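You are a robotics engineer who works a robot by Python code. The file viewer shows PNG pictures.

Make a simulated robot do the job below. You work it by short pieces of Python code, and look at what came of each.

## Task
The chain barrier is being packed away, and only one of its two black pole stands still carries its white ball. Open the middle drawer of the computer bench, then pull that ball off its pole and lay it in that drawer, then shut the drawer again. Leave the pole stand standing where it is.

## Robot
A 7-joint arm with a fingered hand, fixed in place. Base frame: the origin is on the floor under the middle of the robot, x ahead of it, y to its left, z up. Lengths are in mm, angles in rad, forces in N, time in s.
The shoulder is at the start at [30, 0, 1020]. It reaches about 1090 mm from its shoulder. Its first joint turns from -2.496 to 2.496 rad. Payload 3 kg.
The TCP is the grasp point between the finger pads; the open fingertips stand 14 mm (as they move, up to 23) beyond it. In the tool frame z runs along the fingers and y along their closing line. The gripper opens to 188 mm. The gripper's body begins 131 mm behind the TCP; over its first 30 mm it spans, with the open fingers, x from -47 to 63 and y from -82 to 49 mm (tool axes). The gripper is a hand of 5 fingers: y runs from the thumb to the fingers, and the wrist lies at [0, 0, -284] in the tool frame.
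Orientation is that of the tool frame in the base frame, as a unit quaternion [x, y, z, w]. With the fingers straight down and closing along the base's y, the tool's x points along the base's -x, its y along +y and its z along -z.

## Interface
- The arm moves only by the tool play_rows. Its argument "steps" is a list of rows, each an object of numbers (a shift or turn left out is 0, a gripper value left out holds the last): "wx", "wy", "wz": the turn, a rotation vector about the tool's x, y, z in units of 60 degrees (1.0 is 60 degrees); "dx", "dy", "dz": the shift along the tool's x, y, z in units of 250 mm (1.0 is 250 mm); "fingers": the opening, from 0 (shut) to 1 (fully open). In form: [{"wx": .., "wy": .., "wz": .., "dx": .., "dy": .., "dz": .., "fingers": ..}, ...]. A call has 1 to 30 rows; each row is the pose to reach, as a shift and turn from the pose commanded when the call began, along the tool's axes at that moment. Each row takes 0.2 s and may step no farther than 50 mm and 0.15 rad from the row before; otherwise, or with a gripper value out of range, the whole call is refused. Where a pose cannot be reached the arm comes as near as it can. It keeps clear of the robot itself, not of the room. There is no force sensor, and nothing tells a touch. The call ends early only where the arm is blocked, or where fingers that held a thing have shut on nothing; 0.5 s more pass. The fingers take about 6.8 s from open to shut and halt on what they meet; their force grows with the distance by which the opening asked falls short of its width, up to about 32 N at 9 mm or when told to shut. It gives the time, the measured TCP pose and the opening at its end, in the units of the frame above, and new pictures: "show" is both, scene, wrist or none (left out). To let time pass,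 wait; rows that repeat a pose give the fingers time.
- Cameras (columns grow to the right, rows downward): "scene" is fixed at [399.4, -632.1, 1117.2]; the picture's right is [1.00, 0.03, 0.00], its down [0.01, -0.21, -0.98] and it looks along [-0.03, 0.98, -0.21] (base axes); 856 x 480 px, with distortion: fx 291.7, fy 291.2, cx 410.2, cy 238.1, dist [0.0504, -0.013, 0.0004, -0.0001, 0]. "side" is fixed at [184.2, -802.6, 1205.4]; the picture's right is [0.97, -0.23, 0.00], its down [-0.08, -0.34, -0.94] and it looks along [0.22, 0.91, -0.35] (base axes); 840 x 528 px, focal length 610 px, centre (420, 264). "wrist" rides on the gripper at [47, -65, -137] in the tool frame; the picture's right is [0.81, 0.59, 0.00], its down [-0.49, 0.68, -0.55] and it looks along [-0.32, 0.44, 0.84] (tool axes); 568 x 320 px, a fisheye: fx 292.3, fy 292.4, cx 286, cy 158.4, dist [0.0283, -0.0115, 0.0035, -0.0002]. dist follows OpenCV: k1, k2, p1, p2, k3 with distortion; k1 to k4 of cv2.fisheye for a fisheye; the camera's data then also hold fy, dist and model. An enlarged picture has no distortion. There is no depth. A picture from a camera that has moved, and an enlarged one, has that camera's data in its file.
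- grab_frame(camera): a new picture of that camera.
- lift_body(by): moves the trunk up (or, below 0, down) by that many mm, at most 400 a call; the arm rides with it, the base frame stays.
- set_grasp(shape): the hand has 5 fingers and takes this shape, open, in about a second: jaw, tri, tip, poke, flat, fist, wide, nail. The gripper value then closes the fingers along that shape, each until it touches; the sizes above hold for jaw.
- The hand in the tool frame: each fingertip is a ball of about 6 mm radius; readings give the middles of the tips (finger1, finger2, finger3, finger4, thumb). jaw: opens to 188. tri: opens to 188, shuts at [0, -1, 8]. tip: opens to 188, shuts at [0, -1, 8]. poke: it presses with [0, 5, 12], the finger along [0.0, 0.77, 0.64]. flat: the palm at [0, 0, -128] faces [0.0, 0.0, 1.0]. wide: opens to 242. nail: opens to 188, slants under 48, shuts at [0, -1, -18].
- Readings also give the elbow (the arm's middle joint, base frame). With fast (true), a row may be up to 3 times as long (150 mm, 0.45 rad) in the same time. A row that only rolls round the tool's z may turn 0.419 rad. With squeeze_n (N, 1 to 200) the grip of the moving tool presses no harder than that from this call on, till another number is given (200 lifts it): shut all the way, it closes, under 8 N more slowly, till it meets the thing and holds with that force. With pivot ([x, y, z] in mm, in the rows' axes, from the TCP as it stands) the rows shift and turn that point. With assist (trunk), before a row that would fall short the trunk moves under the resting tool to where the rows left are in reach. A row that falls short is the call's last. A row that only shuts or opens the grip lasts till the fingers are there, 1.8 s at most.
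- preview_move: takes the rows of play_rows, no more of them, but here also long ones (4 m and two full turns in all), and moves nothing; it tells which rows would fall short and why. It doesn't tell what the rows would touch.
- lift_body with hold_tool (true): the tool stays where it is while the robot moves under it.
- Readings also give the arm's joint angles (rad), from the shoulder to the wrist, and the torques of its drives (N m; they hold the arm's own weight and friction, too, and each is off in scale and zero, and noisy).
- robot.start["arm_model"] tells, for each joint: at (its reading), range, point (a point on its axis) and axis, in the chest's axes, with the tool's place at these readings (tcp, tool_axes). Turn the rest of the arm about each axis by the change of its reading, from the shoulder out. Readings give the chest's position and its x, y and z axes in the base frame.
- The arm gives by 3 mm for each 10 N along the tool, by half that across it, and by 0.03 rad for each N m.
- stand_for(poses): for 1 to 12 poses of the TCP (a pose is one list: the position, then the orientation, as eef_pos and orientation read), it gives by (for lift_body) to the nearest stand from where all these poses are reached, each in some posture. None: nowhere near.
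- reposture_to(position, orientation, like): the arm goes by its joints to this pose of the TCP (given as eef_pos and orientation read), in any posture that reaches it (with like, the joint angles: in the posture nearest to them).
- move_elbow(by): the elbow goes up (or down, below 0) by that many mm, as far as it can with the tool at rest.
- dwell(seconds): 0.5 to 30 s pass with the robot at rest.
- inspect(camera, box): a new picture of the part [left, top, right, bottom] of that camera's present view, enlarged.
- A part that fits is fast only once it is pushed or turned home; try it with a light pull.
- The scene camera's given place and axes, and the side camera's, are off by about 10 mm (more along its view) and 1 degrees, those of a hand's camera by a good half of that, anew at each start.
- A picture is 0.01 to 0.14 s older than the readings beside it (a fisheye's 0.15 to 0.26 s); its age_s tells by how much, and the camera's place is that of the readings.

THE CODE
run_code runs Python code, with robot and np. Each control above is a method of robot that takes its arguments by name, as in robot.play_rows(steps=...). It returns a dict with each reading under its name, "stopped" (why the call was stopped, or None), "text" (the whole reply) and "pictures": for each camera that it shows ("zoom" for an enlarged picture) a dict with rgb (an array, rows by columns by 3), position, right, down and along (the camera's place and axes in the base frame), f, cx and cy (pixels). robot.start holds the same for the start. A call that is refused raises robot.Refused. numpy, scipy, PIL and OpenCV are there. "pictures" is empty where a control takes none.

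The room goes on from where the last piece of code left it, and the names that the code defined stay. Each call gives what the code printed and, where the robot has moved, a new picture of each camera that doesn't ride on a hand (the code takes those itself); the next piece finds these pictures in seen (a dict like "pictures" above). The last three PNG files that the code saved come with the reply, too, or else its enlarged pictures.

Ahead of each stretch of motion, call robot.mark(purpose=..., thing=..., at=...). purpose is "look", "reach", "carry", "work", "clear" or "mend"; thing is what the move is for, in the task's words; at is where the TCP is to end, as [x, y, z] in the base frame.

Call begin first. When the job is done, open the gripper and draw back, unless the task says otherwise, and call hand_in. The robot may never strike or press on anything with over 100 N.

Request:
begin()

```text
The code runs in /workdir/runs/start0.
time_s: 0.0
eef_pos: [494.6, -289.8, 1113.5]
orientation: [0.0, 1.0, 0.0, 0.0]
width: 187.6
shape: jaw
fingertips: [[94.6, -30.5, 8.1], [58.5, 80.9, 7.9], [-59.3, 81.1, 7.8], [-94.9, -30.6, 7.6], [-0.3, -100.3, 8.4]]
joint angles: [0.361, 0.288, 0.113, 0.084, -0.157, 0.642, -2.161]
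joint torques: [2.81, -13.8, -1.63, -4.49, -0.07, -0.22, -0.32]
elbow: [327.0, -175.8, 1421.4]
trunk travel left (down, up): [-128.0, 362.0]
chest position: [-0.1, -2.0, 1105.1]
chest axes: [[1.0, 0.0004, 0.0], [-0.0004, 1.0, 0.0], [0.0, 0.0, 1.0]]
at 0 s; pictures: scene, side
```

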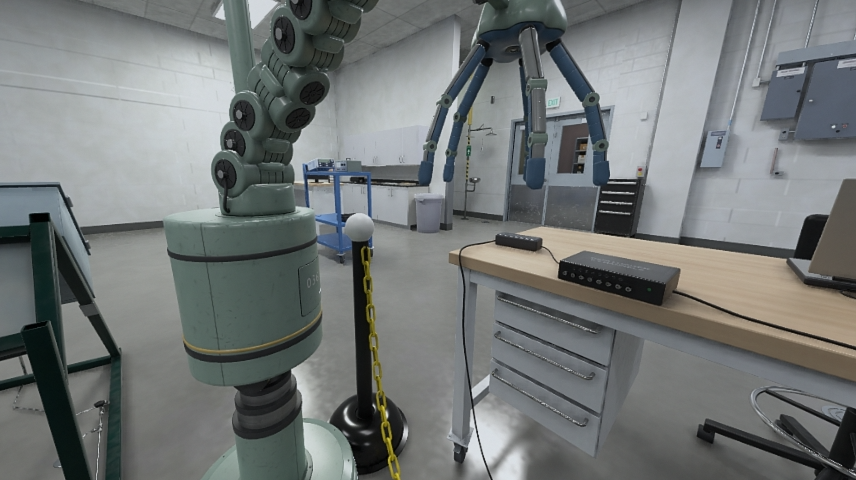

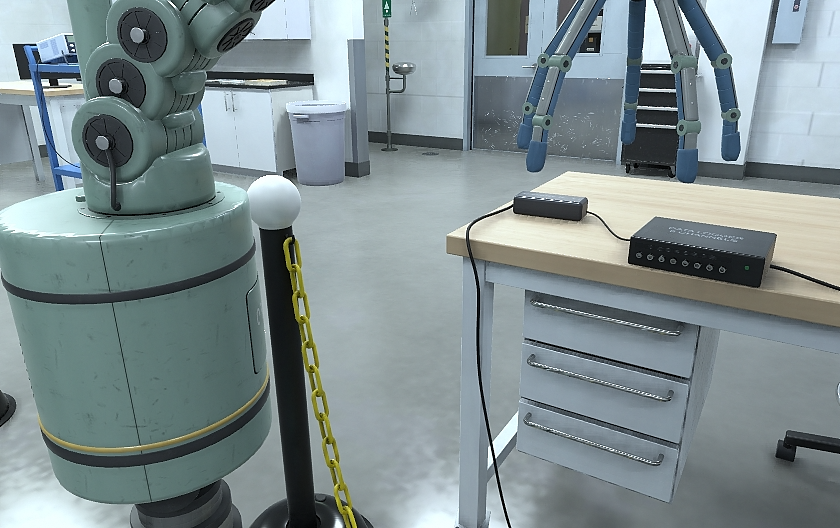

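```python
import json
s=robot.start
for k,v in s.items():
    if k=='pictures':
        for c,p in v.items():
            print(c,{a:(b if a!='rgb' else b.shape) for a,b in p.items()})
    else: print(k,v)
from PIL import Image
r=robot.grab_frame(camera='wrist')
print(r['text'])
p=r['pictures']['wrist']
print({a:(b if a!='rgb' else b.shape) for a,b in p.items()})
Image.fromarray(p['rgb']).save('wrist0.png')
```

```text
stopped None
text time_s: 0.0
eef_pos: [494.6, -289.8, 1113.5]
orientation: [0.0, 1.0, 0.0, 0.0]
width: 187.6
shape: jaw
fingertips: [[94.6, -30.5, 8.1], [58.5, 80.9, 7.9], [-59.3, 81.1, 7.8], [-94.9, -30.6, 7.6], [-0.3, -100.3, 8.4]]
joint angles: [0.361, 0.288, 0.113, 0.084, -0.157, 0.642, -2.161]
joint torques: [2.81, -13.8, -1.63, -4.49, -0.07, -0.22, -0.32]
elbow: [327.0, -175.8, 1421.4]
trunk travel left (down, up): [-128.0, 362.0]
chest position: [-0.1, -2.0, 1105.1]
chest axes: [[1.0, 0.0004, 0.0], [-0.0004, 1.0, 0.0], [0.0, 0.0, 1.0]]
time_s 0.0
eef_pos [494.6, -289.8, 1113.5]
orientation [0.0, 1.0, 0.0, 0.0]
width 187.6
shape jaw
fingertips [[94.6, -30.5, 8.1], [58.5, 80.9, 7.9], [-59.3, 81.1, 7.8], [-94.9, -30.6, 7.6], [-0.3, -100.3, 8.4]]
joint angles [0.361, 0.288, 0.113, 0.084, -0.157, 0.642, -2.161]
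joint torques [2.81, -13.8, -1.63, -4.49, -0.07, -0.22, -0.32]
elbow [327.0, -175.8, 1421.4]
trunk travel left (down, up) [-128.0, 362.0]
chest position [-0.1, -2.0, 1105.1]
chest axes [[1.0, 0.0004, 0.0], [-0.0004, 1.0, 0.0], [0.0, 0.0, 1.0]]
scene {'position': array([ 399.4, -632.1, 1117.2]), 'right': array([0.9996, 0.0291, 0.    ]), 'down': array([ 0.0062, -0.2133, -0.977 ]), 'along': array([-0.0284,  0.9765, -0.2134]), 'f': 291.7, 'cx': 410.2, 'cy': 238.1, 'fy': 291.2, 'dist': array([ 0.0504, -0.013 ,  0.0004, -0.0001,  0.    ]), 'model': 'radial', 'age_s': 0.065, 'rgb': (480, 856, 3)}
wrist {'position': array([ 448. , -354. , 1250.2]), 'right': array([-0.8099,  0.5865,  0.0012]), 'down': array([0.4922, 0.6786, 0.5453]), 'along': array([ 0.3189,  0.4422, -0.8383]), 'f': 292.3, 'cx': 286.0, 'cy': 158.4, 'fy': 292.4, 'dist': array([ 0.0283, -0.0115,  0.0035, -0.0002]), 'model': 'fisheye', 'age_s': 0.248, 'rgb': (320, 568, 3)}
side {'position': array([ 184.2, -802.6, 1205.4]), 'right': array([ 0.9732, -0.2299,  0.    ]), 'down': array([-0.0797, -0.3375, -0.9379]), 'along': array([ 0.2156,  0.9128, -0.3468]), 'f': 610.1, 'cx': 420.0, 'cy': 264.0, 'age_s': 0.075, 'rgb': (528, 840, 3)}
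arm_model {'at': [0.36198, 0.28728, 0.11327, 0.08395, -0.15691, 0.64263, -2.16142], 'range': [[-2.46091, 2.46091], [-0.41888, 0.64577], [-0.62832, 0.62832], [-0.29671, 0.64577], [-2.86234, 2.86234], [-0.68068, 0.68068], [-3.00197, 3.00197]], 'point': [[30.0, 0.0, -85.0], [76.9, -17.7, 109.0], [160.2, -56.6, 187.7], [325.2, -176.6, 316.7], [372.4, -208.2, 337.8], [494.7, -290.2, 291.9], [494.7, -290.2, 231.9]], 'axis': [[0.0, 0.0, -1.0], [1.0625, 2.8056, 0.0], [1.218, -0.4613, -1.5178], [2.018, 3.4037, 0.585], [0.7785, -0.5216, 0.3492], [1.6699, 2.4923, -0.0004], [-0.0003, 0.0, -1.0]], 'slides': [False, False, False, False, False, False, False], 'tcp': [494.6, -290.2, 8.0], 'tool_axes': [[-1.0, -0.0003, 0.0003], [-0.0003, 1.0, 0.0], [-0.0003, 0.0, -1.0]]}
taken
{'position': array([ 448. , -354. , 1250.2]), 'right': array([-0.8099,  0.5865,  0.0012]), 'down': array([0.4922, 0.6786, 0.5453]), 'along': array([ 0.3189,  0.4422, -0.8383]), 'f': 292.3, 'cx': 286.0, 'cy': 158.4, 'fy': 292.4, 'dist': array([ 0.0283, -0.0115,  0.0035, -0.0002]), 'model': 'fisheye', 'age_s': 0.248, 'rgb': (320, 568, 3)}
at 0 s; pictures: wrist0.png
```

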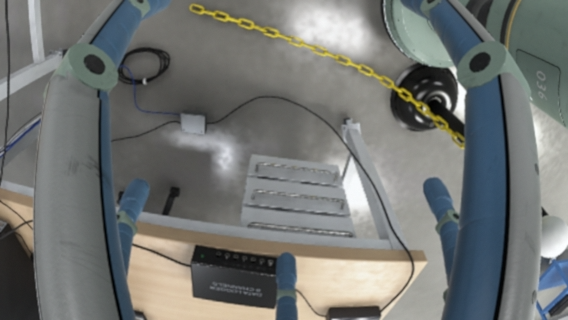

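```python
import cv2
Z={}
def zoom(name,cam,box):
    r=robot.inspect(camera=cam,box=box)
    p=r['pictures']['zoom']
    Z[name]=p
    Image.fromarray(p['rgb']).save(name+'.png')
    print(name,{a:(b if a!='rgb' else b.shape) for a,b in p.items()})
    return p
zoom('sd_dr','side',[490,260,750,520])
zoom('sc_dr','scene',[470,275,660,465])
zoom('wr_dr','wrist',[220,130,380,260])
```

```text
sd_dr {'position': array([ 184.2, -802.6, 1205.4]), 'right': array([ 0.9732, -0.2299,  0.    ]), 'down': array([-0.0797, -0.3375, -0.9379]), 'along': array([ 0.2156,  0.9128, -0.3468]), 'f': 1238.9, 'cx': 13.8, 'cy': 8.1, 'age_s': 0.075, 'rgb': (528, 840, 3)}
sc_dr {'position': array([ 399.4, -632.1, 1117.2]), 'right': array([0.9996, 0.0291, 0.    ]), 'down': array([ 0.0062, -0.2133, -0.977 ]), 'along': array([-0.0284,  0.9765, -0.2134]), 'f': 753.6, 'cx': 39.2, 'cy': -92.7, 'age_s': 0.065, 'rgb': (479, 856, 3)}
wr_dr {'position': array([ 448. , -354. , 1250.2]), 'right': array([-0.8099,  0.5865,  0.0012]), 'down': array([0.4922, 0.6786, 0.5453]), 'along': array([ 0.3189,  0.4422, -0.8383]), 'f': 972.0, 'cx': 231.7, 'cy': 151.1, 'age_s': 0.248, 'rgb': (568, 568, 3)}
at 0 s; pictures: sd_dr.png, sc_dr.png, wr_dr.png
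```

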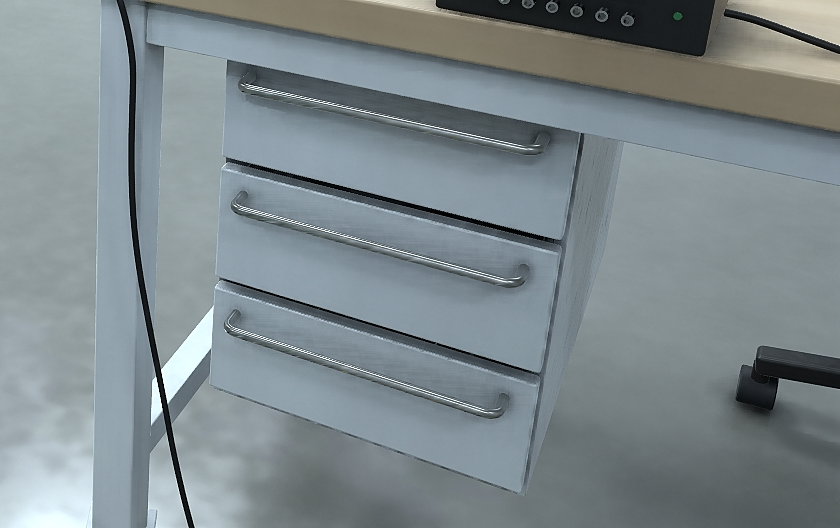

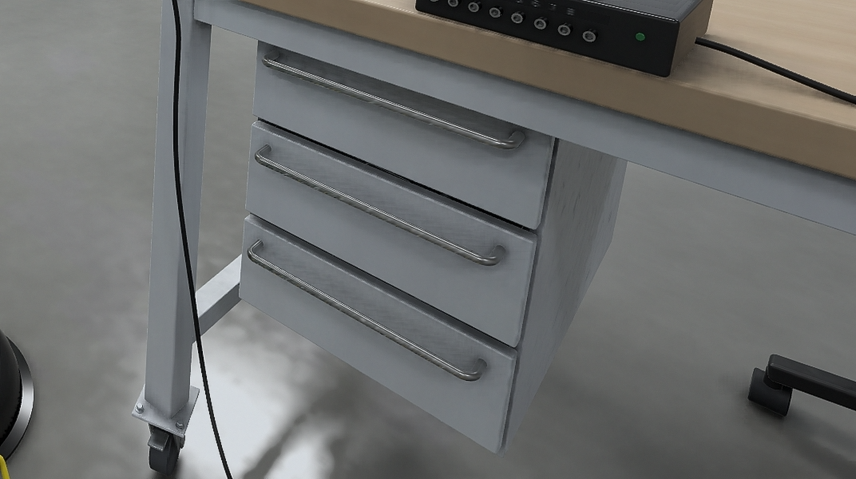

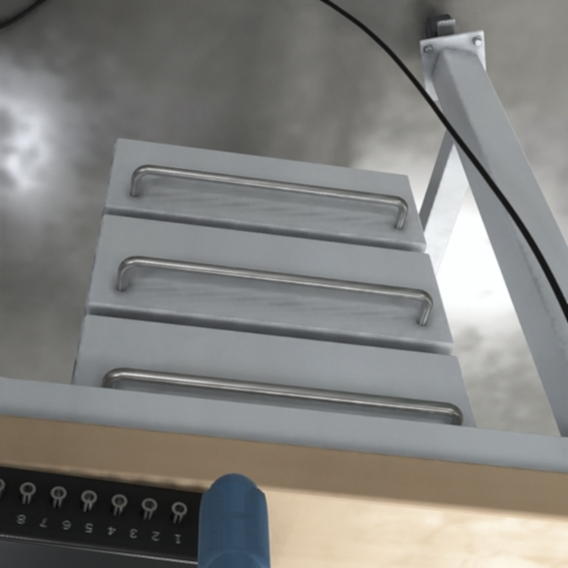

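```python
zoom('sd_ball','side',[220,160,340,280])
zoom('sc_ball','scene',[320,195,400,275])
zoom('wr_ball','wrist',[488,190,568,280])
```

```text
sd_ball {'position': array([ 184.2, -802.6, 1205.4]), 'right': array([ 0.9732, -0.2299,  0.    ]), 'down': array([-0.0797, -0.3375, -0.9379]), 'along': array([ 0.2156,  0.9128, -0.3468]), 'f': 2684.3, 'cx': 1036.0, 'cy': 457.6, 'age_s': 0.075, 'rgb': (528, 840, 3)}
sc_ball {'position': array([ 399.4, -632.1, 1117.2]), 'right': array([0.9996, 0.0291, 0.    ]), 'down': array([ 0.0062, -0.2133, -0.977 ]), 'along': array([-0.0284,  0.9765, -0.2134]), 'f': 1745.8, 'cx': 726.9, 'cy': 258.1, 'age_s': 0.065, 'rgb': (479, 856, 3)}
wr_ball {'position': array([ 448. , -354. , 1250.2]), 'right': array([-0.8099,  0.5865,  0.0012]), 'down': array([0.4922, 0.6786, 0.5453]), 'along': array([ 0.3189,  0.4422, -0.8383]), 'f': 802.6, 'cx': -656.8, 'cy': -31.4, 'age_s': 0.248, 'rgb': (568, 568, 3)}
at 0 s; pictures: sd_ball.png, sc_ball.png, wr_ball.png
```

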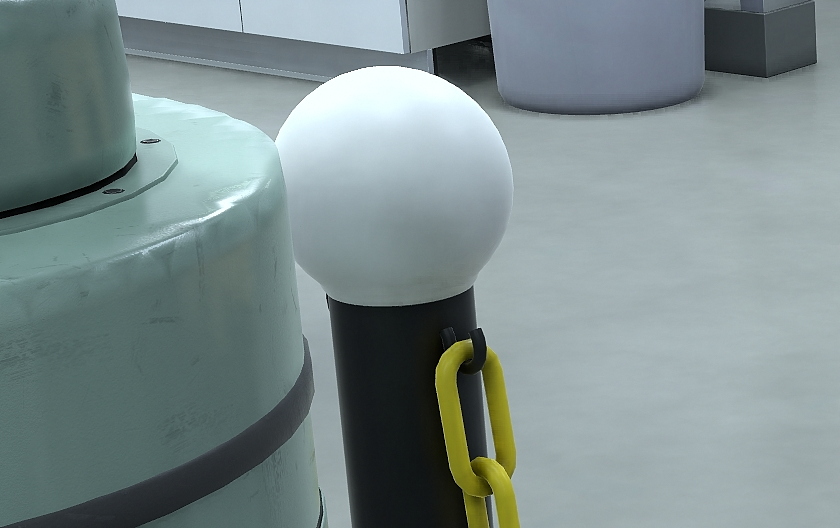

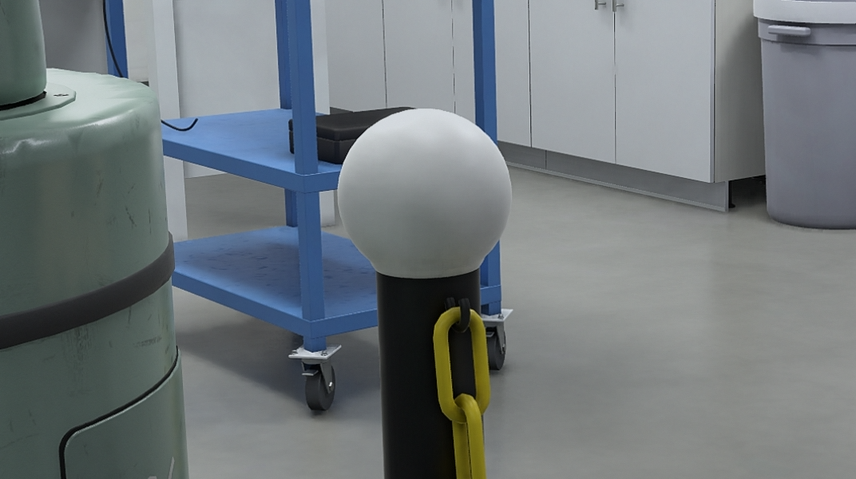

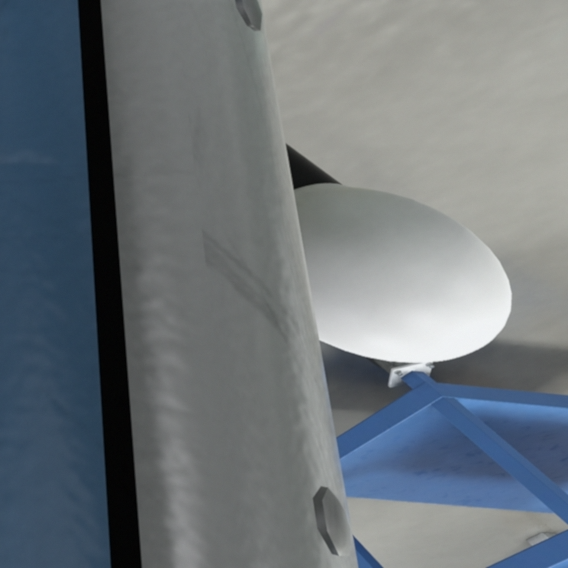

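```python
zoom('sd_top','side',[430,100,800,330])
zoom('sc_top','scene',[410,150,700,320])
zoom('wr_top','wrist',[180,200,440,320])
```

```text
sd_top {'position': array([ 184.2, -802.6, 1205.4]), 'right': array([ 0.9732, -0.2299,  0.    ]), 'down': array([-0.0797, -0.3375, -0.9379]), 'along': array([ 0.2156,  0.9128, -0.3468]), 'f': 1385.0, 'cx': -22.7, 'cy': 375.2, 'age_s': 0.075, 'rgb': (528, 840, 3)}
sc_top {'position': array([ 399.4, -632.1, 1117.2]), 'right': array([0.9996, 0.0291, 0.    ]), 'down': array([ 0.0062, -0.2133, -0.977 ]), 'along': array([-0.0284,  0.9765, -0.2134]), 'f': 824.2, 'cx': 32.6, 'cy': 248.2, 'age_s': 0.065, 'rgb': (479, 856, 3)}
wr_top {'position': array([ 448. , -354. , 1250.2]), 'right': array([-0.8099,  0.5865,  0.0012]), 'down': array([0.4922, 0.6786, 0.5453]), 'along': array([ 0.3189,  0.4422, -0.8383]), 'f': 531.7, 'cx': 223.6, 'cy': 65.0, 'age_s': 0.248, 'rgb': (568, 568, 3)}
at 0 s; pictures: sd_top.png, sc_top.png, wr_top.png
```

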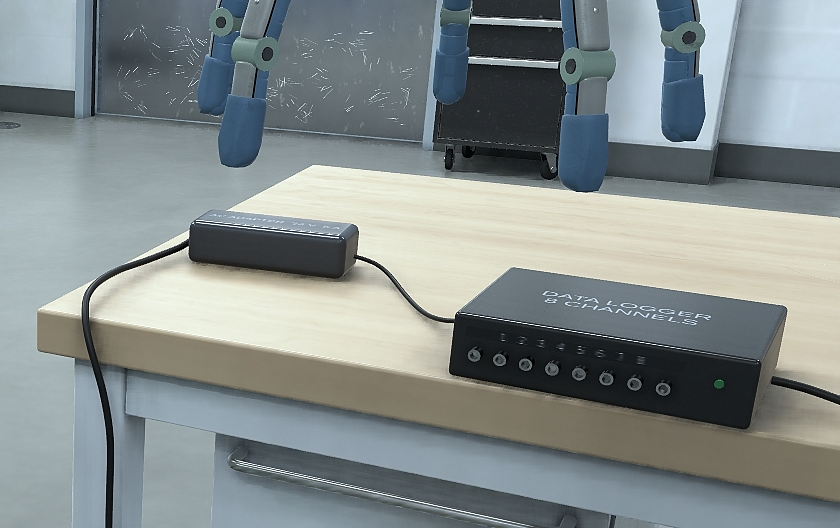

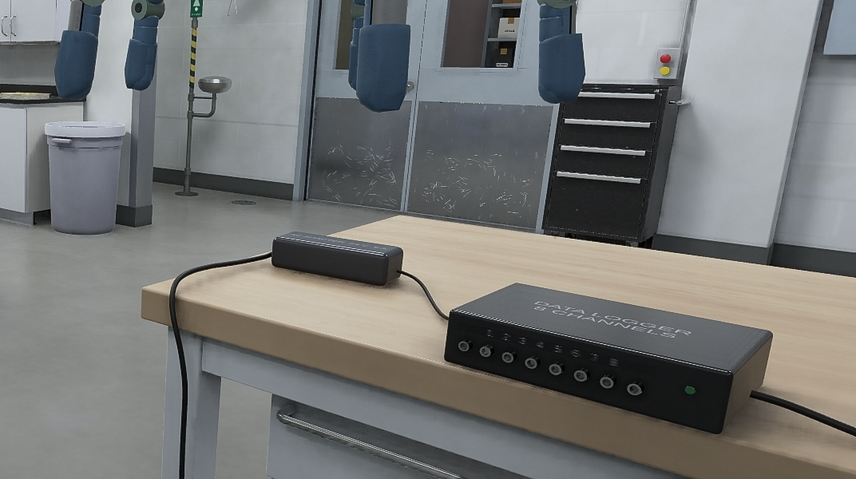

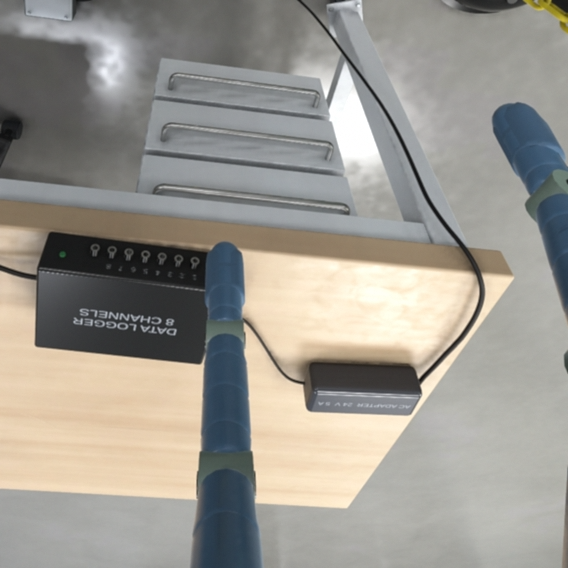

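```python
from scipy.spatial.transform import Rotation as Rot, Slerp
from scipy.optimize import least_squares
np.set_printoptions(precision=2,suppress=True,linewidth=160)
def camR(p): # columns right, down, along
    M=np.stack([p['right'],p['down'],p['along']],1)
    u,_,vt=np.linalg.svd(M); return u@vt
def dirc(p,uv):
    u,v=uv
    m=p.get('model')
    K=np.array([[p['f'],0,p['cx']],[0,p.get('fy',p['f']),p['cy']],[0,0,1.]])
    if m=='fisheye': x,y=cv2.fisheye.undistortPoints(np.array([[[u,v]]],float),K,np.array(p['dist'],float))[0,0]
    elif m=='radial': x,y=cv2.undistortPoints(np.array([[[u,v]]],float),K,np.array(p['dist'],float))[0,0]
    else: x,y=(u-p['cx'])/p['f'],(v-p['cy'])/p['f']
    d=np.array([x,y,1.]); return d/np.linalg.norm(d)
def cone(p,pts):
    D=np.array([dirc(p,q) for q in pts])
    a=np.linalg.lstsq(D,np.ones(len(D)),rcond=None)[0]
    n=np.linalg.norm(a); return a/n,np.arccos(1/n)
obs={
'tFLt':{'sd_top':(37,310),'sc_top':(142,288),'wr_top':(514,277)},
'tFLb':{'sd_top':(38,350),'sc_top':(141,318),'wr_top':(500,251)},
'tBLt':{'sd_top':(313,165),'sc_top':(401,215),'wr_top':(347,508)},
'led':{'sd_top':(719,384),'sc_top':(690,391),'wr_top':(62.5,254)},
'j1':{'sd_top':(474,355),'sc_top':(464,346),'wr_top':(195,261)},
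'j8':{'sd_top':(662,389),'sc_top':(634,390),'wr_top':(95,247)},
'lbr':{'sd_top':(787,307),'sc_top':(772,332),'wr_top':(35,346)},
'dBR':{'sd_dr':(522,493),'sc_dr':(499,452),'wr_dr':(117,139)},
'dBL':{'sd_dr':(209,385),'sc_dr':(239,296),'wr_dr':(408,175)},
'mTR':{'sd_dr':(558,252),'sc_dr':(533,238),'wr_dr':(85,316)},
'mTL':{'sd_dr':(222,168),'sc_dr':(252,125),'wr_dr':(456,356)},
'hL':{'sd_dr':(243,197),'sc_dr':(266,151),'wr_dr':(422,323)},
'hR':{'sd_dr':(523,270),'sc_dr':(499,251),'wr_dr':(122,288)},
'h3L':{'sd_dr':(236,315),'sc_dr':(259,245),'wr_dr':(399,226)},
'h3R':{'sd_dr':(503,399),'sc_dr':(480,365),'wr_dr':(134,194)},
}
rays={k:{n[:2]:dirc(Z[n],uv) for n,uv in o.items()} for k,o in obs.items()}
bc={'sd':cone(Z['sd_ball'],[(390,66),(513,185),(480,103),(305,98),(276,140),(490,258),(298,265)]),
'sc':cone(Z['sc_ball'],[(425,108),(338,195),(512,195),(363,134),(486,133),(362,255),(489,253)]),
'wr':cone(Z['wr_ball'],[(330,183),(400,196),(470,231),(512,295),(480,348),(410,363),(330,345)])}
print(bc)
rays['ball']={c:v[0] for c,v in bc.items()}
cams={'sd':s['pictures']['side'],'sc':s['pictures']['scene'],'wr':s['pictures']['wrist']}
def tri(lst):
    A=np.zeros((3,3));b=np.zeros(3)
    for o,d in lst:
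        M=np.eye(3)-np.outer(d,d);A+=M;b+=M@o
    X=np.linalg.solve(A,b)
    return X,[np.linalg.norm(np.cross(X-o,d)) for o,d in lst]
X0={}
for k,r_ in rays.items():
    X,e=tri([(cams[c]['position'],camR(cams[c])@d) for c,d in r_.items()])
    X0[k]=X;print(k,X,np.array(e))
R0=Rot.from_quat(s['orientation']).as_matrix()
tips=np.array(s['eef_pos'])+np.array(s['fingertips'])@R0.T
def proj0(p,X):
    c=(np.atleast_2d(X)-p['position'])@camR(p)
    return np.stack([p['cx']+p['f']*c[:,0]/c[:,2],p['cy']+p['f']*c[:,1]/c[:,2]],1)
for n in ['sd_top','sc_top','wr_top']: print(n,proj0(Z[n],tips))
```

```text
{'sd': (array([-0.23, -0.1 ,  0.97]), np.float64(0.04316393864675732)), 'sc': (array([-0.17, -0.04,  0.98]), np.float64(0.04851625494086755)), 'wr': (array([0.77, 0.23, 0.6 ]), np.float64(0.06216801131228924))}
tFLt [496.38 295.89 857.1 ] [12.89 10.98  3.53]
tFLb [496.71 294.38 821.12] [12.88 10.83  3.51]
tBLt [997.38 797.8  858.85] [13.48  9.02  5.8 ]
led [858.08 -71.92 887.83] [9.92 9.46 3.54]
j1 [742.61  19.07 888.51] [10.68  9.84 11.48]
j8 [830.83 -54.06 880.47] [9.89 9.12 3.25]
lbr [982.5   12.95 906.1 ] [10.14  9.44  3.74]
dBR [872.78  25.94 369.83] [18.59 18.84  0.63]
dBL [644.58 246.81 372.52] [18.88 18.22  0.95]
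mTR [882.62  39.63 622.91] [14.92 15.4   5.53]
mTL [654.6  273.05 617.  ] [15.67 12.86  2.92]
hL [664.05 235.86 601.18] [14.83 12.96  1.96]
hR [852.25  45.11 603.98] [14.46 14.05  2.33]
h3L [662.19 230.24 466.87] [16.81 15.48  1.41]
h3R [851.63  44.2  465.34] [15.8  16.28  2.87]
ball [177.29 400.35 917.63] [15.23 15.1   5.05]
sd_top [[240.63 146.27]
 [215.87  96.7 ]
 [448.39  87.38]
 [676.12 124.51]
 [578.28 172.75]]
sc_top [[ 58.56 100.6 ]
 [129.97  91.77]
 [366.56  91.75]
 [577.01  99.8 ]
 [390.27 111.39]]
wr_top [[ 480.56 -285.32]
 [ 500.49  105.3 ]
 [ 221.83  239.52]
 [ -55.77  105.46]
 [ -37.94 -289.93]]
at 0 s; pictures: none, as the robot has not moved
```

```python
tipobs=[('sd_top',0,(239,150)),('sd_top',1,(213,102)),('sd_top',2,(450,91)),('sd_top',3,(682,127)),('sd_top',4,(582,175)),
('sc_top',0,(73,84)),('sc_top',1,(139,78)),('sc_top',3,(560,87)),('sc_top',4,(381,90))]
sc=s['pictures']['scene']
def projfull(p,X,dR=None,dt=None):
    R=camR(p) if dR is None else dR@camR(p)
    o=p['position']+(0 if dt is None else dt)
    c=(np.atleast_2d(X)-o)@R
    K=np.array([[p['f'],0,p['cx']],[0,p.get('fy',p['f']),p['cy']],[0,0,1.]])
    m=p.get('model')
    if m=='fisheye': return cv2.fisheye.projectPoints(c[:,None,:],np.zeros(3),np.zeros(3),K,np.array(p['dist'],float))[0][:,0]
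    d=np.array(p['dist'],float) if m=='radial' else np.zeros(5)
    return cv2.projectPoints(c,np.zeros(3),np.zeros(3),K,d)[0][:,0]
print(projfull(sc,tips))
print(projfull(s['pictures']['wrist'],tips))
zoom('sc_tips','scene',[410,130,620,210])
zoom('wr_t3','wrist',[256,230,316,290])
zoom('wr_t2','wrist',[410,165,470,225])
```

```text
[[419.4  185.88]
 [444.74 182.71]
 [529.49 182.33]
 [606.81 184.65]
 [538.05 189.3 ]]
[[405.75  -4.92]
 [426.97 178.92]
 [285.05 251.39]
 [143.95 178.98]
 [164.6   -6.4 ]]
sc_tips {'position': array([ 399.4, -632.1, 1117.2]), 'right': array([1.  , 0.03, 0.  ]), 'down': array([ 0.01, -0.21, -0.98]), 'along': array([-0.03,  0.98, -0.21]), 'f': 1215.0, 'cx': 0.5, 'cy': 521.1, 'age_s': 0.065, 'rgb': (479, 856, 3)}
wr_t3 {'position': array([ 448. , -354. , 1250.2]), 'right': array([-0.81,  0.59,  0.  ]), 'down': array([0.49, 0.68, 0.55]), 'along': array([ 0.32,  0.44, -0.84]), 'f': 2118.9, 'cx': 283.8, 'cy': -491.1, 'age_s': 0.248, 'rgb': (568, 568, 3)}
wr_t2 {'position': array([ 448. , -354. , 1250.2]), 'right': array([-0.81,  0.59,  0.  ]), 'down': array([0.49, 0.68, 0.55]), 'along': array([ 0.32,  0.44, -0.84]), 'f': 1998.9, 'cx': -898.6, 'cy': -5.6, 'age_s': 0.248, 'rgb': (568, 568, 3)}
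at 0 s; pictures: sc_tips.png, wr_t3.png, wr_t2.png
```

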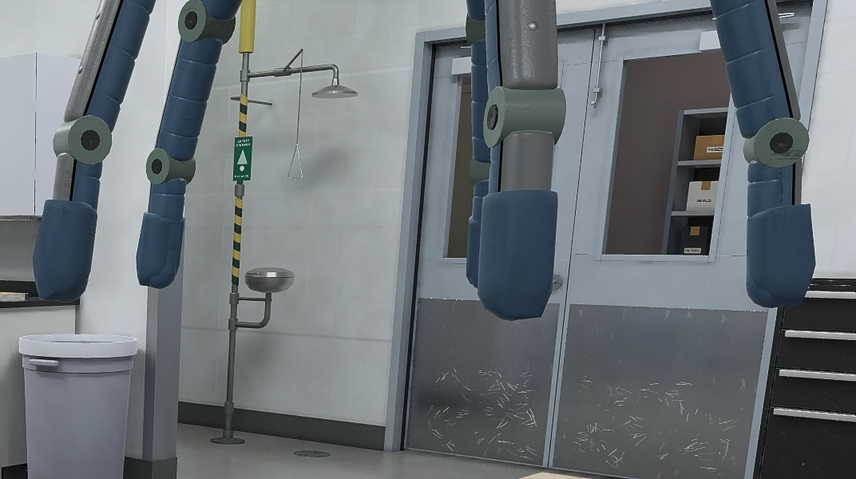

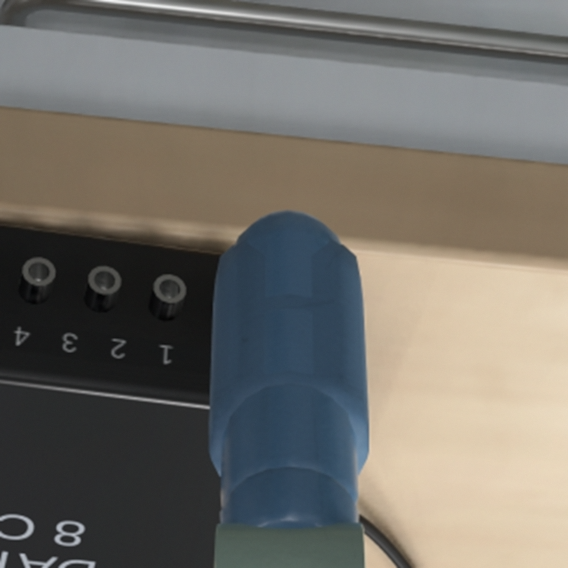

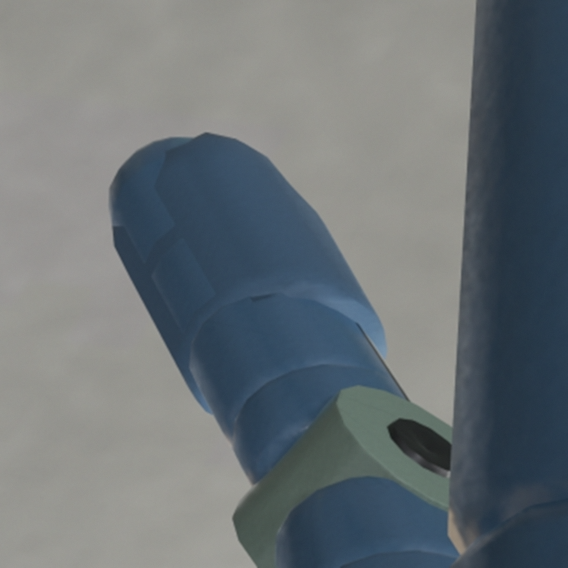

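```python
tipobs=[('sd_top',0,(239,150)),('sd_top',1,(213,102)),('sd_top',2,(450,91)),('sd_top',3,(682,127)),('sd_top',4,(582,175)),
('sc_tips',0,(61,277)),('sc_tips',1,(157,270)),('sc_tips',3,(776,283)),('sc_tips',4,(515,290)),
('wr_t3',2,(288,270)),('wr_t2',1,(185,200))]
for n,i,uv in tipobs: print(n,i,uv,proj0(Z[n],tips[i]))
names=list(rays.keys()); names.remove('j1'); cn=['sd','sc','wr']
def unpack(x):
    C={c:(Rot.from_rotvec(x[6*i:6*i+3]).as_matrix(),x[6*i+3:6*i+6]) for i,c in enumerate(cn)}
    P={k:x[18+3*i:21+3*i] for i,k in enumerate(names)}
    return C,P
def res(x):
    C,P=unpack(x);r=[]
    def ang(c,d,X):
        o=cams[c]['position']+C[c][1];w=C[c][0]@camR(cams[c])@d
        v=X-o;return np.cross(w,v/np.linalg.norm(v))
    for k in names:
        for c,d in rays[k].items(): r+=list(ang(c,d,P[k])/0.002)
    for n,i,uv in tipobs: r+=list(ang(n[:2],dirc(Z[n],uv),tips[i])/({'sd':0.003,'sc':0.005,'wr':0.008}[n[:2]]))
    for i,c in enumerate(cn):
        k=0.6 if c=='wr' else 1
        r+=list(x[6*i:6*i+3]/(0.012*k))+list(x[6*i+3:6*i+6]/(8*k))
    for a,b in [('tFLt','tBLt'),('dBR','dBL'),('mTR','mTL'),('hL','hR'),('h3L','h3R')]: r.append((P[a][2]-P[b][2])/1.)
    for a,b in [('dBR','mTR'),('dBL','mTL'),('hL','h3L'),('hR','h3R')]: r+=list((P[a][:2]-P[b][:2])/1.)
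    return np.array(r)
x0=np.concatenate([np.zeros(18)]+[X0[k] for k in names])
sol=least_squares(res,x0,loss='soft_l1',x_scale='jac')
C,P=unpack(sol.x)
print(sol.cost,np.abs(sol.fun).max())
for i,c in enumerate(cn): print(c,np.degrees(sol.x[6*i:6*i+3]),sol.x[6*i+3:6*i+6])
cov=np.linalg.inv(sol.jac.T@sol.jac);sd=np.sqrt(np.diag(cov))
for i,k in enumerate(names): print(k,P[k],sd[18+3*i:21+3*i])
for c in cn: print(c,2*np.sin(bc[c][1])*np.linalg.norm(P['ball']-cams[c]['position']-C[c][1]))
for a,b in [('tFLt','tBLt'),('dBR','dBL'),('mTR','mTL'),('hR','hL'),('h3R','h3L')]:
    d=P[b]-P[a];print(a,b,np.linalg.norm(d),np.degrees(np.arctan2(d[1],d[0])))
```

```text
sd_top 0 (239, 150) [[240.63 146.27]]
sd_top 1 (213, 102) [[215.87  96.7 ]]
sd_top 2 (450, 91) [[448.39  87.38]]
sd_top 3 (682, 127) [[676.12 124.51]]
sd_top 4 (582, 175) [[578.28 172.75]]
sc_tips 0 (61, 277) [[ 38.77 303.51]]
sc_tips 1 (157, 270) [[144.04 290.5 ]]
sc_tips 3 (776, 283) [[803.05 302.33]]
sc_tips 4 (515, 290) [[527.76 319.42]]
wr_t3 2 (288, 270) [[276.73 204.37]]
wr_t2 1 (185, 200) [[142.35 145.91]]
15.531247446826985 2.8779465594878926
sd [0.62 0.29 0.12] [ 4.03  3.48 -3.39]
sc [-0.34 -0.5   0.19] [ -4.83 -23.02  -3.98]
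wr [ 0.32  0.03 -0.17] [  0.45   0.37 -10.06]
tFLt [496.55 303.29 850.64] [ 3.47 12.3   5.91]
tFLb [497.01 302.85 813.73] [ 3.5  11.69  5.95]
tBLt [1011.06  827.66  850.64] [14.   27.79  6.02]
led [861.51 -70.82 881.9 ] [5.39 5.35 3.94]
j8 [834.04 -52.79 874.55] [5.12 5.47 3.99]
lbr [985.46  13.31 901.43] [7.92 7.33 4.5 ]
dBR [884.74  39.6  347.16] [ 7.84  9.12 11.64]
dBL [652.11 267.78 347.2 ] [ 5.32 12.38 11.65]
mTR [884.71  39.91 616.86] [7.82 9.06 7.97]
mTL [652.31 267.82 616.72] [ 5.24 12.39  7.99]
hL [666.41 242.27 592.54] [ 5.09 11.09  7.88]
hR [858.3   51.19 592.64] [6.93 8.62 7.86]
h3L [666.44 242.24 451.62] [ 5.14 11.1   9.65]
h3R [858.29  51.16 451.62] [6.96 8.66 9.64]
ball [172.52 411.91 910.87] [ 4.83 13.36  5.18]
sd 107.49936680313755
sc 107.52019682421187
wr 109.07770266293564
tFLt tBLt 734.6340579303582 45.54325993654776
dBR dBL 325.8531391106502 135.55300267956014
mTR mTL 325.49845103417294 135.55968103476354
hR hL 270.7983131160846 135.12219992087134
h3R h3L 270.76710843349593 135.11512238573604
at 0 s; pictures: none, as the robot has not moved
```

```python
zoom('wr_chain','wrist',[160,0,480,180])
zoom('sc_chain','scene',[290,230,530,480])
zoom('sd_chain','side',[220,200,560,528])
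```

```text
wr_chain {'position': array([ 448. , -354. , 1250.2]), 'right': array([-0.81,  0.59,  0.  ]), 'down': array([0.49, 0.68, 0.55]), 'along': array([ 0.32,  0.44, -0.84]), 'f': 412.0, 'cx': 209.2, 'cy': 412.4, 'age_s': 0.248, 'rgb': (568, 568, 3)}
sc_chain {'position': array([ 399.4, -632.1, 1117.2]), 'right': array([1.  , 0.03, 0.  ]), 'down': array([ 0.01, -0.21, -0.98]), 'along': array([-0.03,  0.98, -0.21]), 'f': 573.4, 'cx': 428.3, 'cy': 15.8, 'age_s': 0.065, 'rgb': (479, 856, 3)}
sd_chain {'position': array([ 184.2, -802.6, 1205.4]), 'right': array([ 0.97, -0.23,  0.  ]), 'down': array([-0.08, -0.34, -0.94]), 'along': array([ 0.22,  0.91, -0.35]), 'f': 982.1, 'cx': 468.3, 'cy': 103.0, 'age_s': 0.075, 'rgb': (528, 840, 3)}
at 0 s; pictures: wr_chain.png, sc_chain.png, sd_chain.png
```

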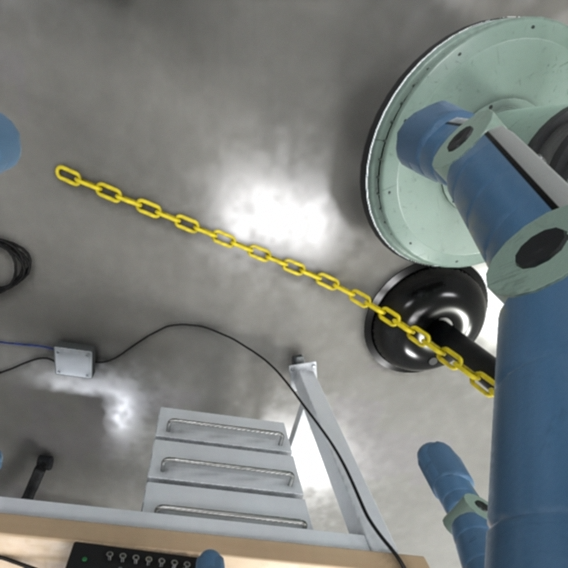

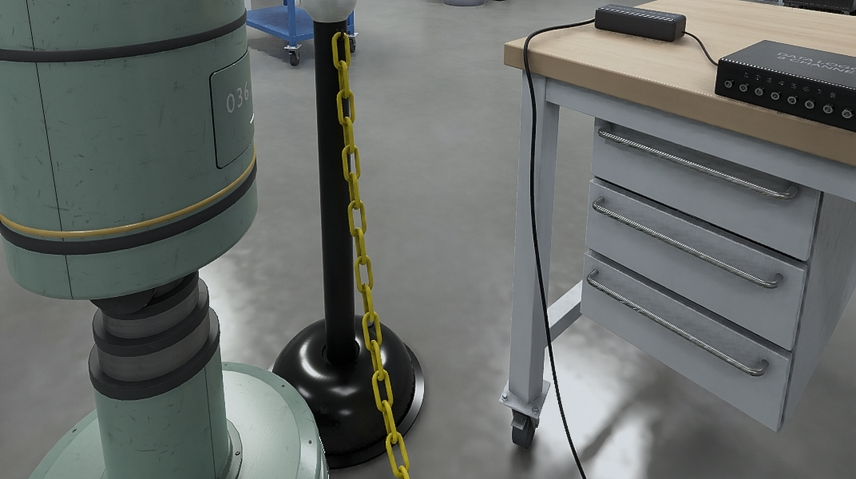

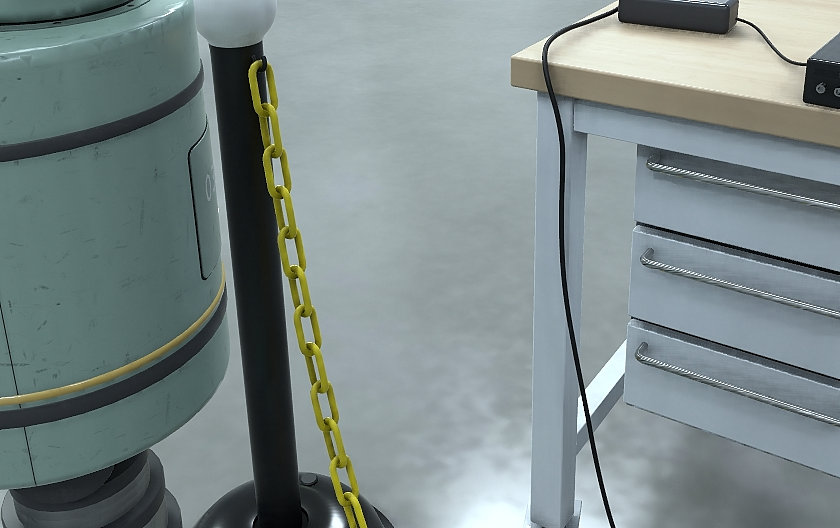

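```python
def ray(n,uv):
    p=Z[n];c=n[:2]
    return p['position']+C[c][1], C[c][0]@camR(p)@dirc(p,uv)
def curve(n1,pts1,n2,pts2):
    pts2=np.array(pts2,float)
    dense=np.concatenate([np.linspace(a,b,30) for a,b in zip(pts2[:-1],pts2[1:])])
    for q in pts1:
        r1=ray(n1,q)
        best=min((tri([r1,ray(n2,d)]) for d in dense),key=lambda t:t[1][0])
        print(q,best[0],round(best[1][0],1))
print('chain');curve('sc_chain',[(345,110),(351,165),(357,220),(364,275),(372,330),(382,390),(398,460)],'wr_chain',[(494,390),(450,358),(390,317),(330,283),(260,254),(185,222),(58,171)])
print('cord');curve('sc_chain',[(527,50),(535,120),(533,220),(545,320),(560,410),(583,477)],'wr_chain',[(402,565),(370,520),(345,470),(320,425),(290,385),(260,355),(220,332),(185,324),(150,335),(100,362)])
def onz(n,uv,z):
    o,d=ray(n,uv);return o+d*(z-o[2])/d[2]
print('caster',onz('sc_chain',(521,446),0))
print('chain end',onz('wr_chain',(58,171),5))
print('robot base',[ (onz('wr_chain',q,10)) for q in [(361,190),(380,115),(440,42),(385,252)]])
yaw=np.radians(45.4)
U=np.array([np.cos(yaw),np.sin(yaw),0]);V=np.array([-np.sin(yaw),np.cos(yaw),0]);Zz=np.array([0,0,1.])
def frame(z,y):
    z=np.array(z,float);z/=np.linalg.norm(z);y=np.array(y,float);y=y-z*(y@z);y/=np.linalg.norm(y)
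    return np.stack([np.cross(y,z),y,z],1)
def pose(p,R): return [float(a) for a in p]+[float(a) for a in Rot.from_matrix(R).as_quat()]
H=(P['hL']+P['hR'])/2-30*U
for pitch in [0,15,30,45]:
  for sg in [1,-1]:
    a=np.radians(pitch);R=frame(U*np.cos(a)-Zz*np.sin(a),sg*Zz)
    print(pitch,sg,[robot.stand_for(poses=[pose(H-d*U,R)])['text'] for d in [0,150,300,380]])
```

```text
chain
(345, 110) [292.28  43.31 823.82] 26.9
(351, 165) [259.72 186.22 673.  ] 13.4
(357, 220) [233.81 312.61 497.76] 0.2
(364, 275) [247.17 297.06 391.47] 0.2
(372, 330) [265.44 270.98 292.43] 0.7
(382, 390) [283.66 254.49 174.03] 0.9
(398, 460) [316.96 219.86  51.33] 0.8
cord
(527, 50) [522.25 208.71 866.72] 0.1
(535, 120) [527.7  133.34 782.3 ] 0.0
(533, 220) [559.87 288.5  522.56] 0.0
(545, 320) [572.12 190.21 395.16] 0.0
(560, 410) [611.59 204.38 195.81] 0.3
(583, 477) [643.85 143.95 122.24] 0.3
caster [562.61 301.18   0.  ]
chain end [ 796.55 -529.57    5.  ]
robot base [array([181.99, -28.2 ,  10.  ]), array([  76.29, -150.13,   10.  ]), array([ -87.02, -196.16,   10.  ]), array([193.01, 156.94,  10.  ])]
0 1 ['by: None', 'by: None', 'by: None', 'by: None']
0 -1 ['by: None', 'by: None', 'by: None', 'by: None']
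15 1 ['by: None', 'by: -100.0', 'by: -100.0', 'by: -100.0']
15 -1 ['by: None', 'by: -100.0', 'by: -100.0', 'by: -100.0']
30 1 ['by: -100.0', 'by: -100.0', 'by: -100.0', 'by: -100.0']
30 -1 ['by: -100.0', 'by: -100.0', 'by: -100.0', 'by: -100.0']
45 1 ['by: -100.0', 'by: 0.0', 'by: 0.0', 'by: 0.0']
45 -1 ['by: -100.0', 'by: 0.0', 'by: 0.0', 'by: 0.0']
at 0 s; pictures: scene, side
```

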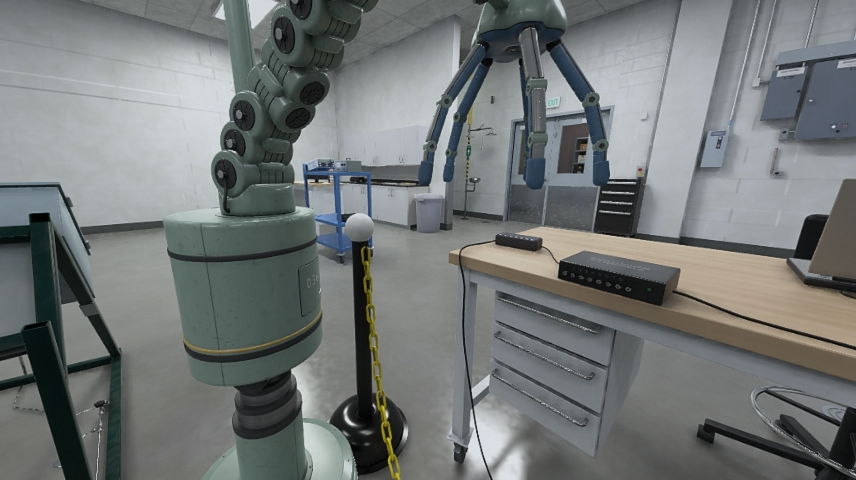

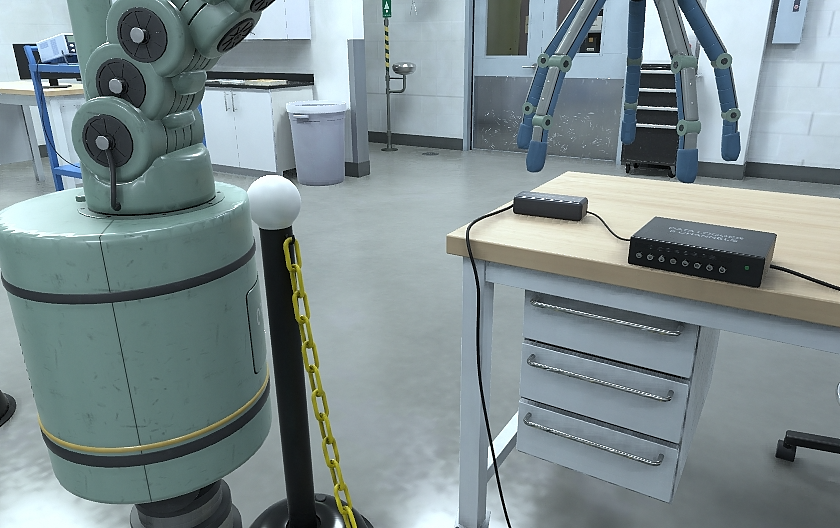

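```python
def uvz(X): X=np.array(X);return np.array([X@U,X@V,X[2]])
def W(u,v,z): return u*U+v*V+z*Zz
for k in P: print(k,uvz(P[k]))
B=P['ball']
for az in [90,110,135,160,180]:
    out=[]
    for th in [0,30,45,55]:
        a=np.radians(th);h=np.array([np.cos(np.radians(az)),np.sin(np.radians(az)),0])
        R=frame(h*np.sin(a)-Zz*np.cos(a),-h)
        out.append((th,robot.stand_for(poses=[pose(B-100*R[:,2],R),pose(B,R),pose(B+100*Zz,R)])['text']))
    print(az,out)
for az in [-90,-45,0,45]:
    out=[]
    for th in [0,30,45]:
        a=np.radians(th);h=np.array([np.cos(np.radians(az)),np.sin(np.radians(az)),0])
        R=frame(h*np.sin(a)-Zz*np.cos(a),h)
        out.append((th,robot.stand_for(poses=[pose(W(450,-440,540),R),pose(W(450,-440,720),R)])['text']))
    print('place',az,out)
def curve2(n1,pts1,n2,pts2):
    pts2=np.array(pts2,float)
    dense=np.concatenate([np.linspace(a,b,60) for a,b in zip(pts2[:-1],pts2[1:])])
    for q in pts1:
        r1=ray(n1,q)
        best=min((tri([r1,ray(n2,d)]) for d in dense),key=lambda t:t[1][0])
        print(q,uvz(best[0]),round(best[1][0],1))
print('cord');curve2('sd_chain',[(545,55),(562,140),(562,250),(575,350),(592,440),(612,525)],'wr_chain',[(402,565),(370,520),(345,470),(320,425),(290,385),(260,355),(220,332),(185,324),(150,335),(100,362)])
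print('bar');curve2('sd_dr',[(300,227),(450,271)],'wr_dr',[(140,261),(415,293)])
zoom('sd_h','side',[520,345,685,410])
zoom('wr_h','wrist',[245,180,350,215])
```

```text
tFLt [ 564.6  -140.6   850.64]
tFLb [ 564.61 -141.24  813.73]
tBLt [1299.23 -138.76  850.64]
led [ 554.48 -663.14  881.9 ]
j8 [ 548.04 -630.92  874.55]
lbr [ 701.42 -692.33  901.43]
dBR [ 649.42 -602.15  347.16]
dBL [ 648.55 -276.3   347.2 ]
mTR [ 649.62 -601.91  616.86]
mTL [ 648.71 -276.41  616.72]
hL [ 640.42 -304.39  592.54]
hR [ 639.11 -575.19  592.64]
h3L [ 640.42 -304.43  451.62]
h3R [ 639.08 -575.2   451.62]
ball [414.43 166.38 910.87]
90 [(0, 'by: 0.0'), (30, 'by: -100.0'), (45, 'by: 300.0'), (55, 'by: 300.0')]
110 [(0, 'by: 200.0'), (30, 'by: 0.0'), (45, 'by: -100.0'), (55, 'by: 200.0')]
135 [(0, 'by: 200.0'), (30, 'by: 0.0'), (45, 'by: 0.0'), (55, 'by: 0.0')]
160 [(0, 'by: 0.0'), (30, 'by: 0.0'), (45, 'by: 0.0'), (55, 'by: 0.0')]
180 [(0, 'by: 0.0'), (30, 'by: 0.0'), (45, 'by: 0.0'), (55, 'by: None')]
place -90 [(0, 'by: -100.0'), (30, 'by: None'), (45, 'by: None')]
place -45 [(0, 'by: -100.0'), (30, 'by: 0.0'), (45, 'by: -100.0')]
place 0 [(0, 'by: -100.0'), (30, 'by: 0.0'), (45, 'by: 0.0')]
place 45 [(0, 'by: -100.0'), (30, 'by: 0.0'), (45, 'by: -100.0')]
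cord
(545, 55) [ 516.82 -216.56  874.28] 5.4
(562, 140) [ 544.8  -221.76  764.96] 0.2
(562, 250) [ 560.7  -218.52  609.65] 0.2
(575, 350) [ 540.02 -250.18  485.7 ] 0.1
(592, 440) [ 542.53 -277.32  356.97] 0.3
(612, 525) [ 556.52 -306.05  220.52] 0.2
bar
(300, 227) [ 602.83 -378.72  597.73] 1.0
(450, 271) [ 608.49 -518.09  590.25] 0.0
sd_h {'position': array([ 184.2, -802.6, 1205.4]), 'right': array([ 0.97, -0.23,  0.  ]), 'down': array([-0.08, -0.34, -0.94]), 'along': array([ 0.22,  0.91, -0.35]), 'f': 3105.8, 'cx': -509.1, 'cy': -313.8, 'age_s': 0.075, 'rgb': (528, 840, 3)}
wr_h {'position': array([ 448. , -354. , 1250.2]), 'right': array([-0.81,  0.59,  0.  ]), 'down': array([0.49, 0.68, 0.55]), 'along': array([ 0.32,  0.44, -0.84]), 'f': 1544.8, 'cx': 220.7, 'cy': 72.9, 'age_s': 0.248, 'rgb': (568, 568, 3)}
at 0 s; pictures: scene, side, sd_h.png, wr_h.png
```

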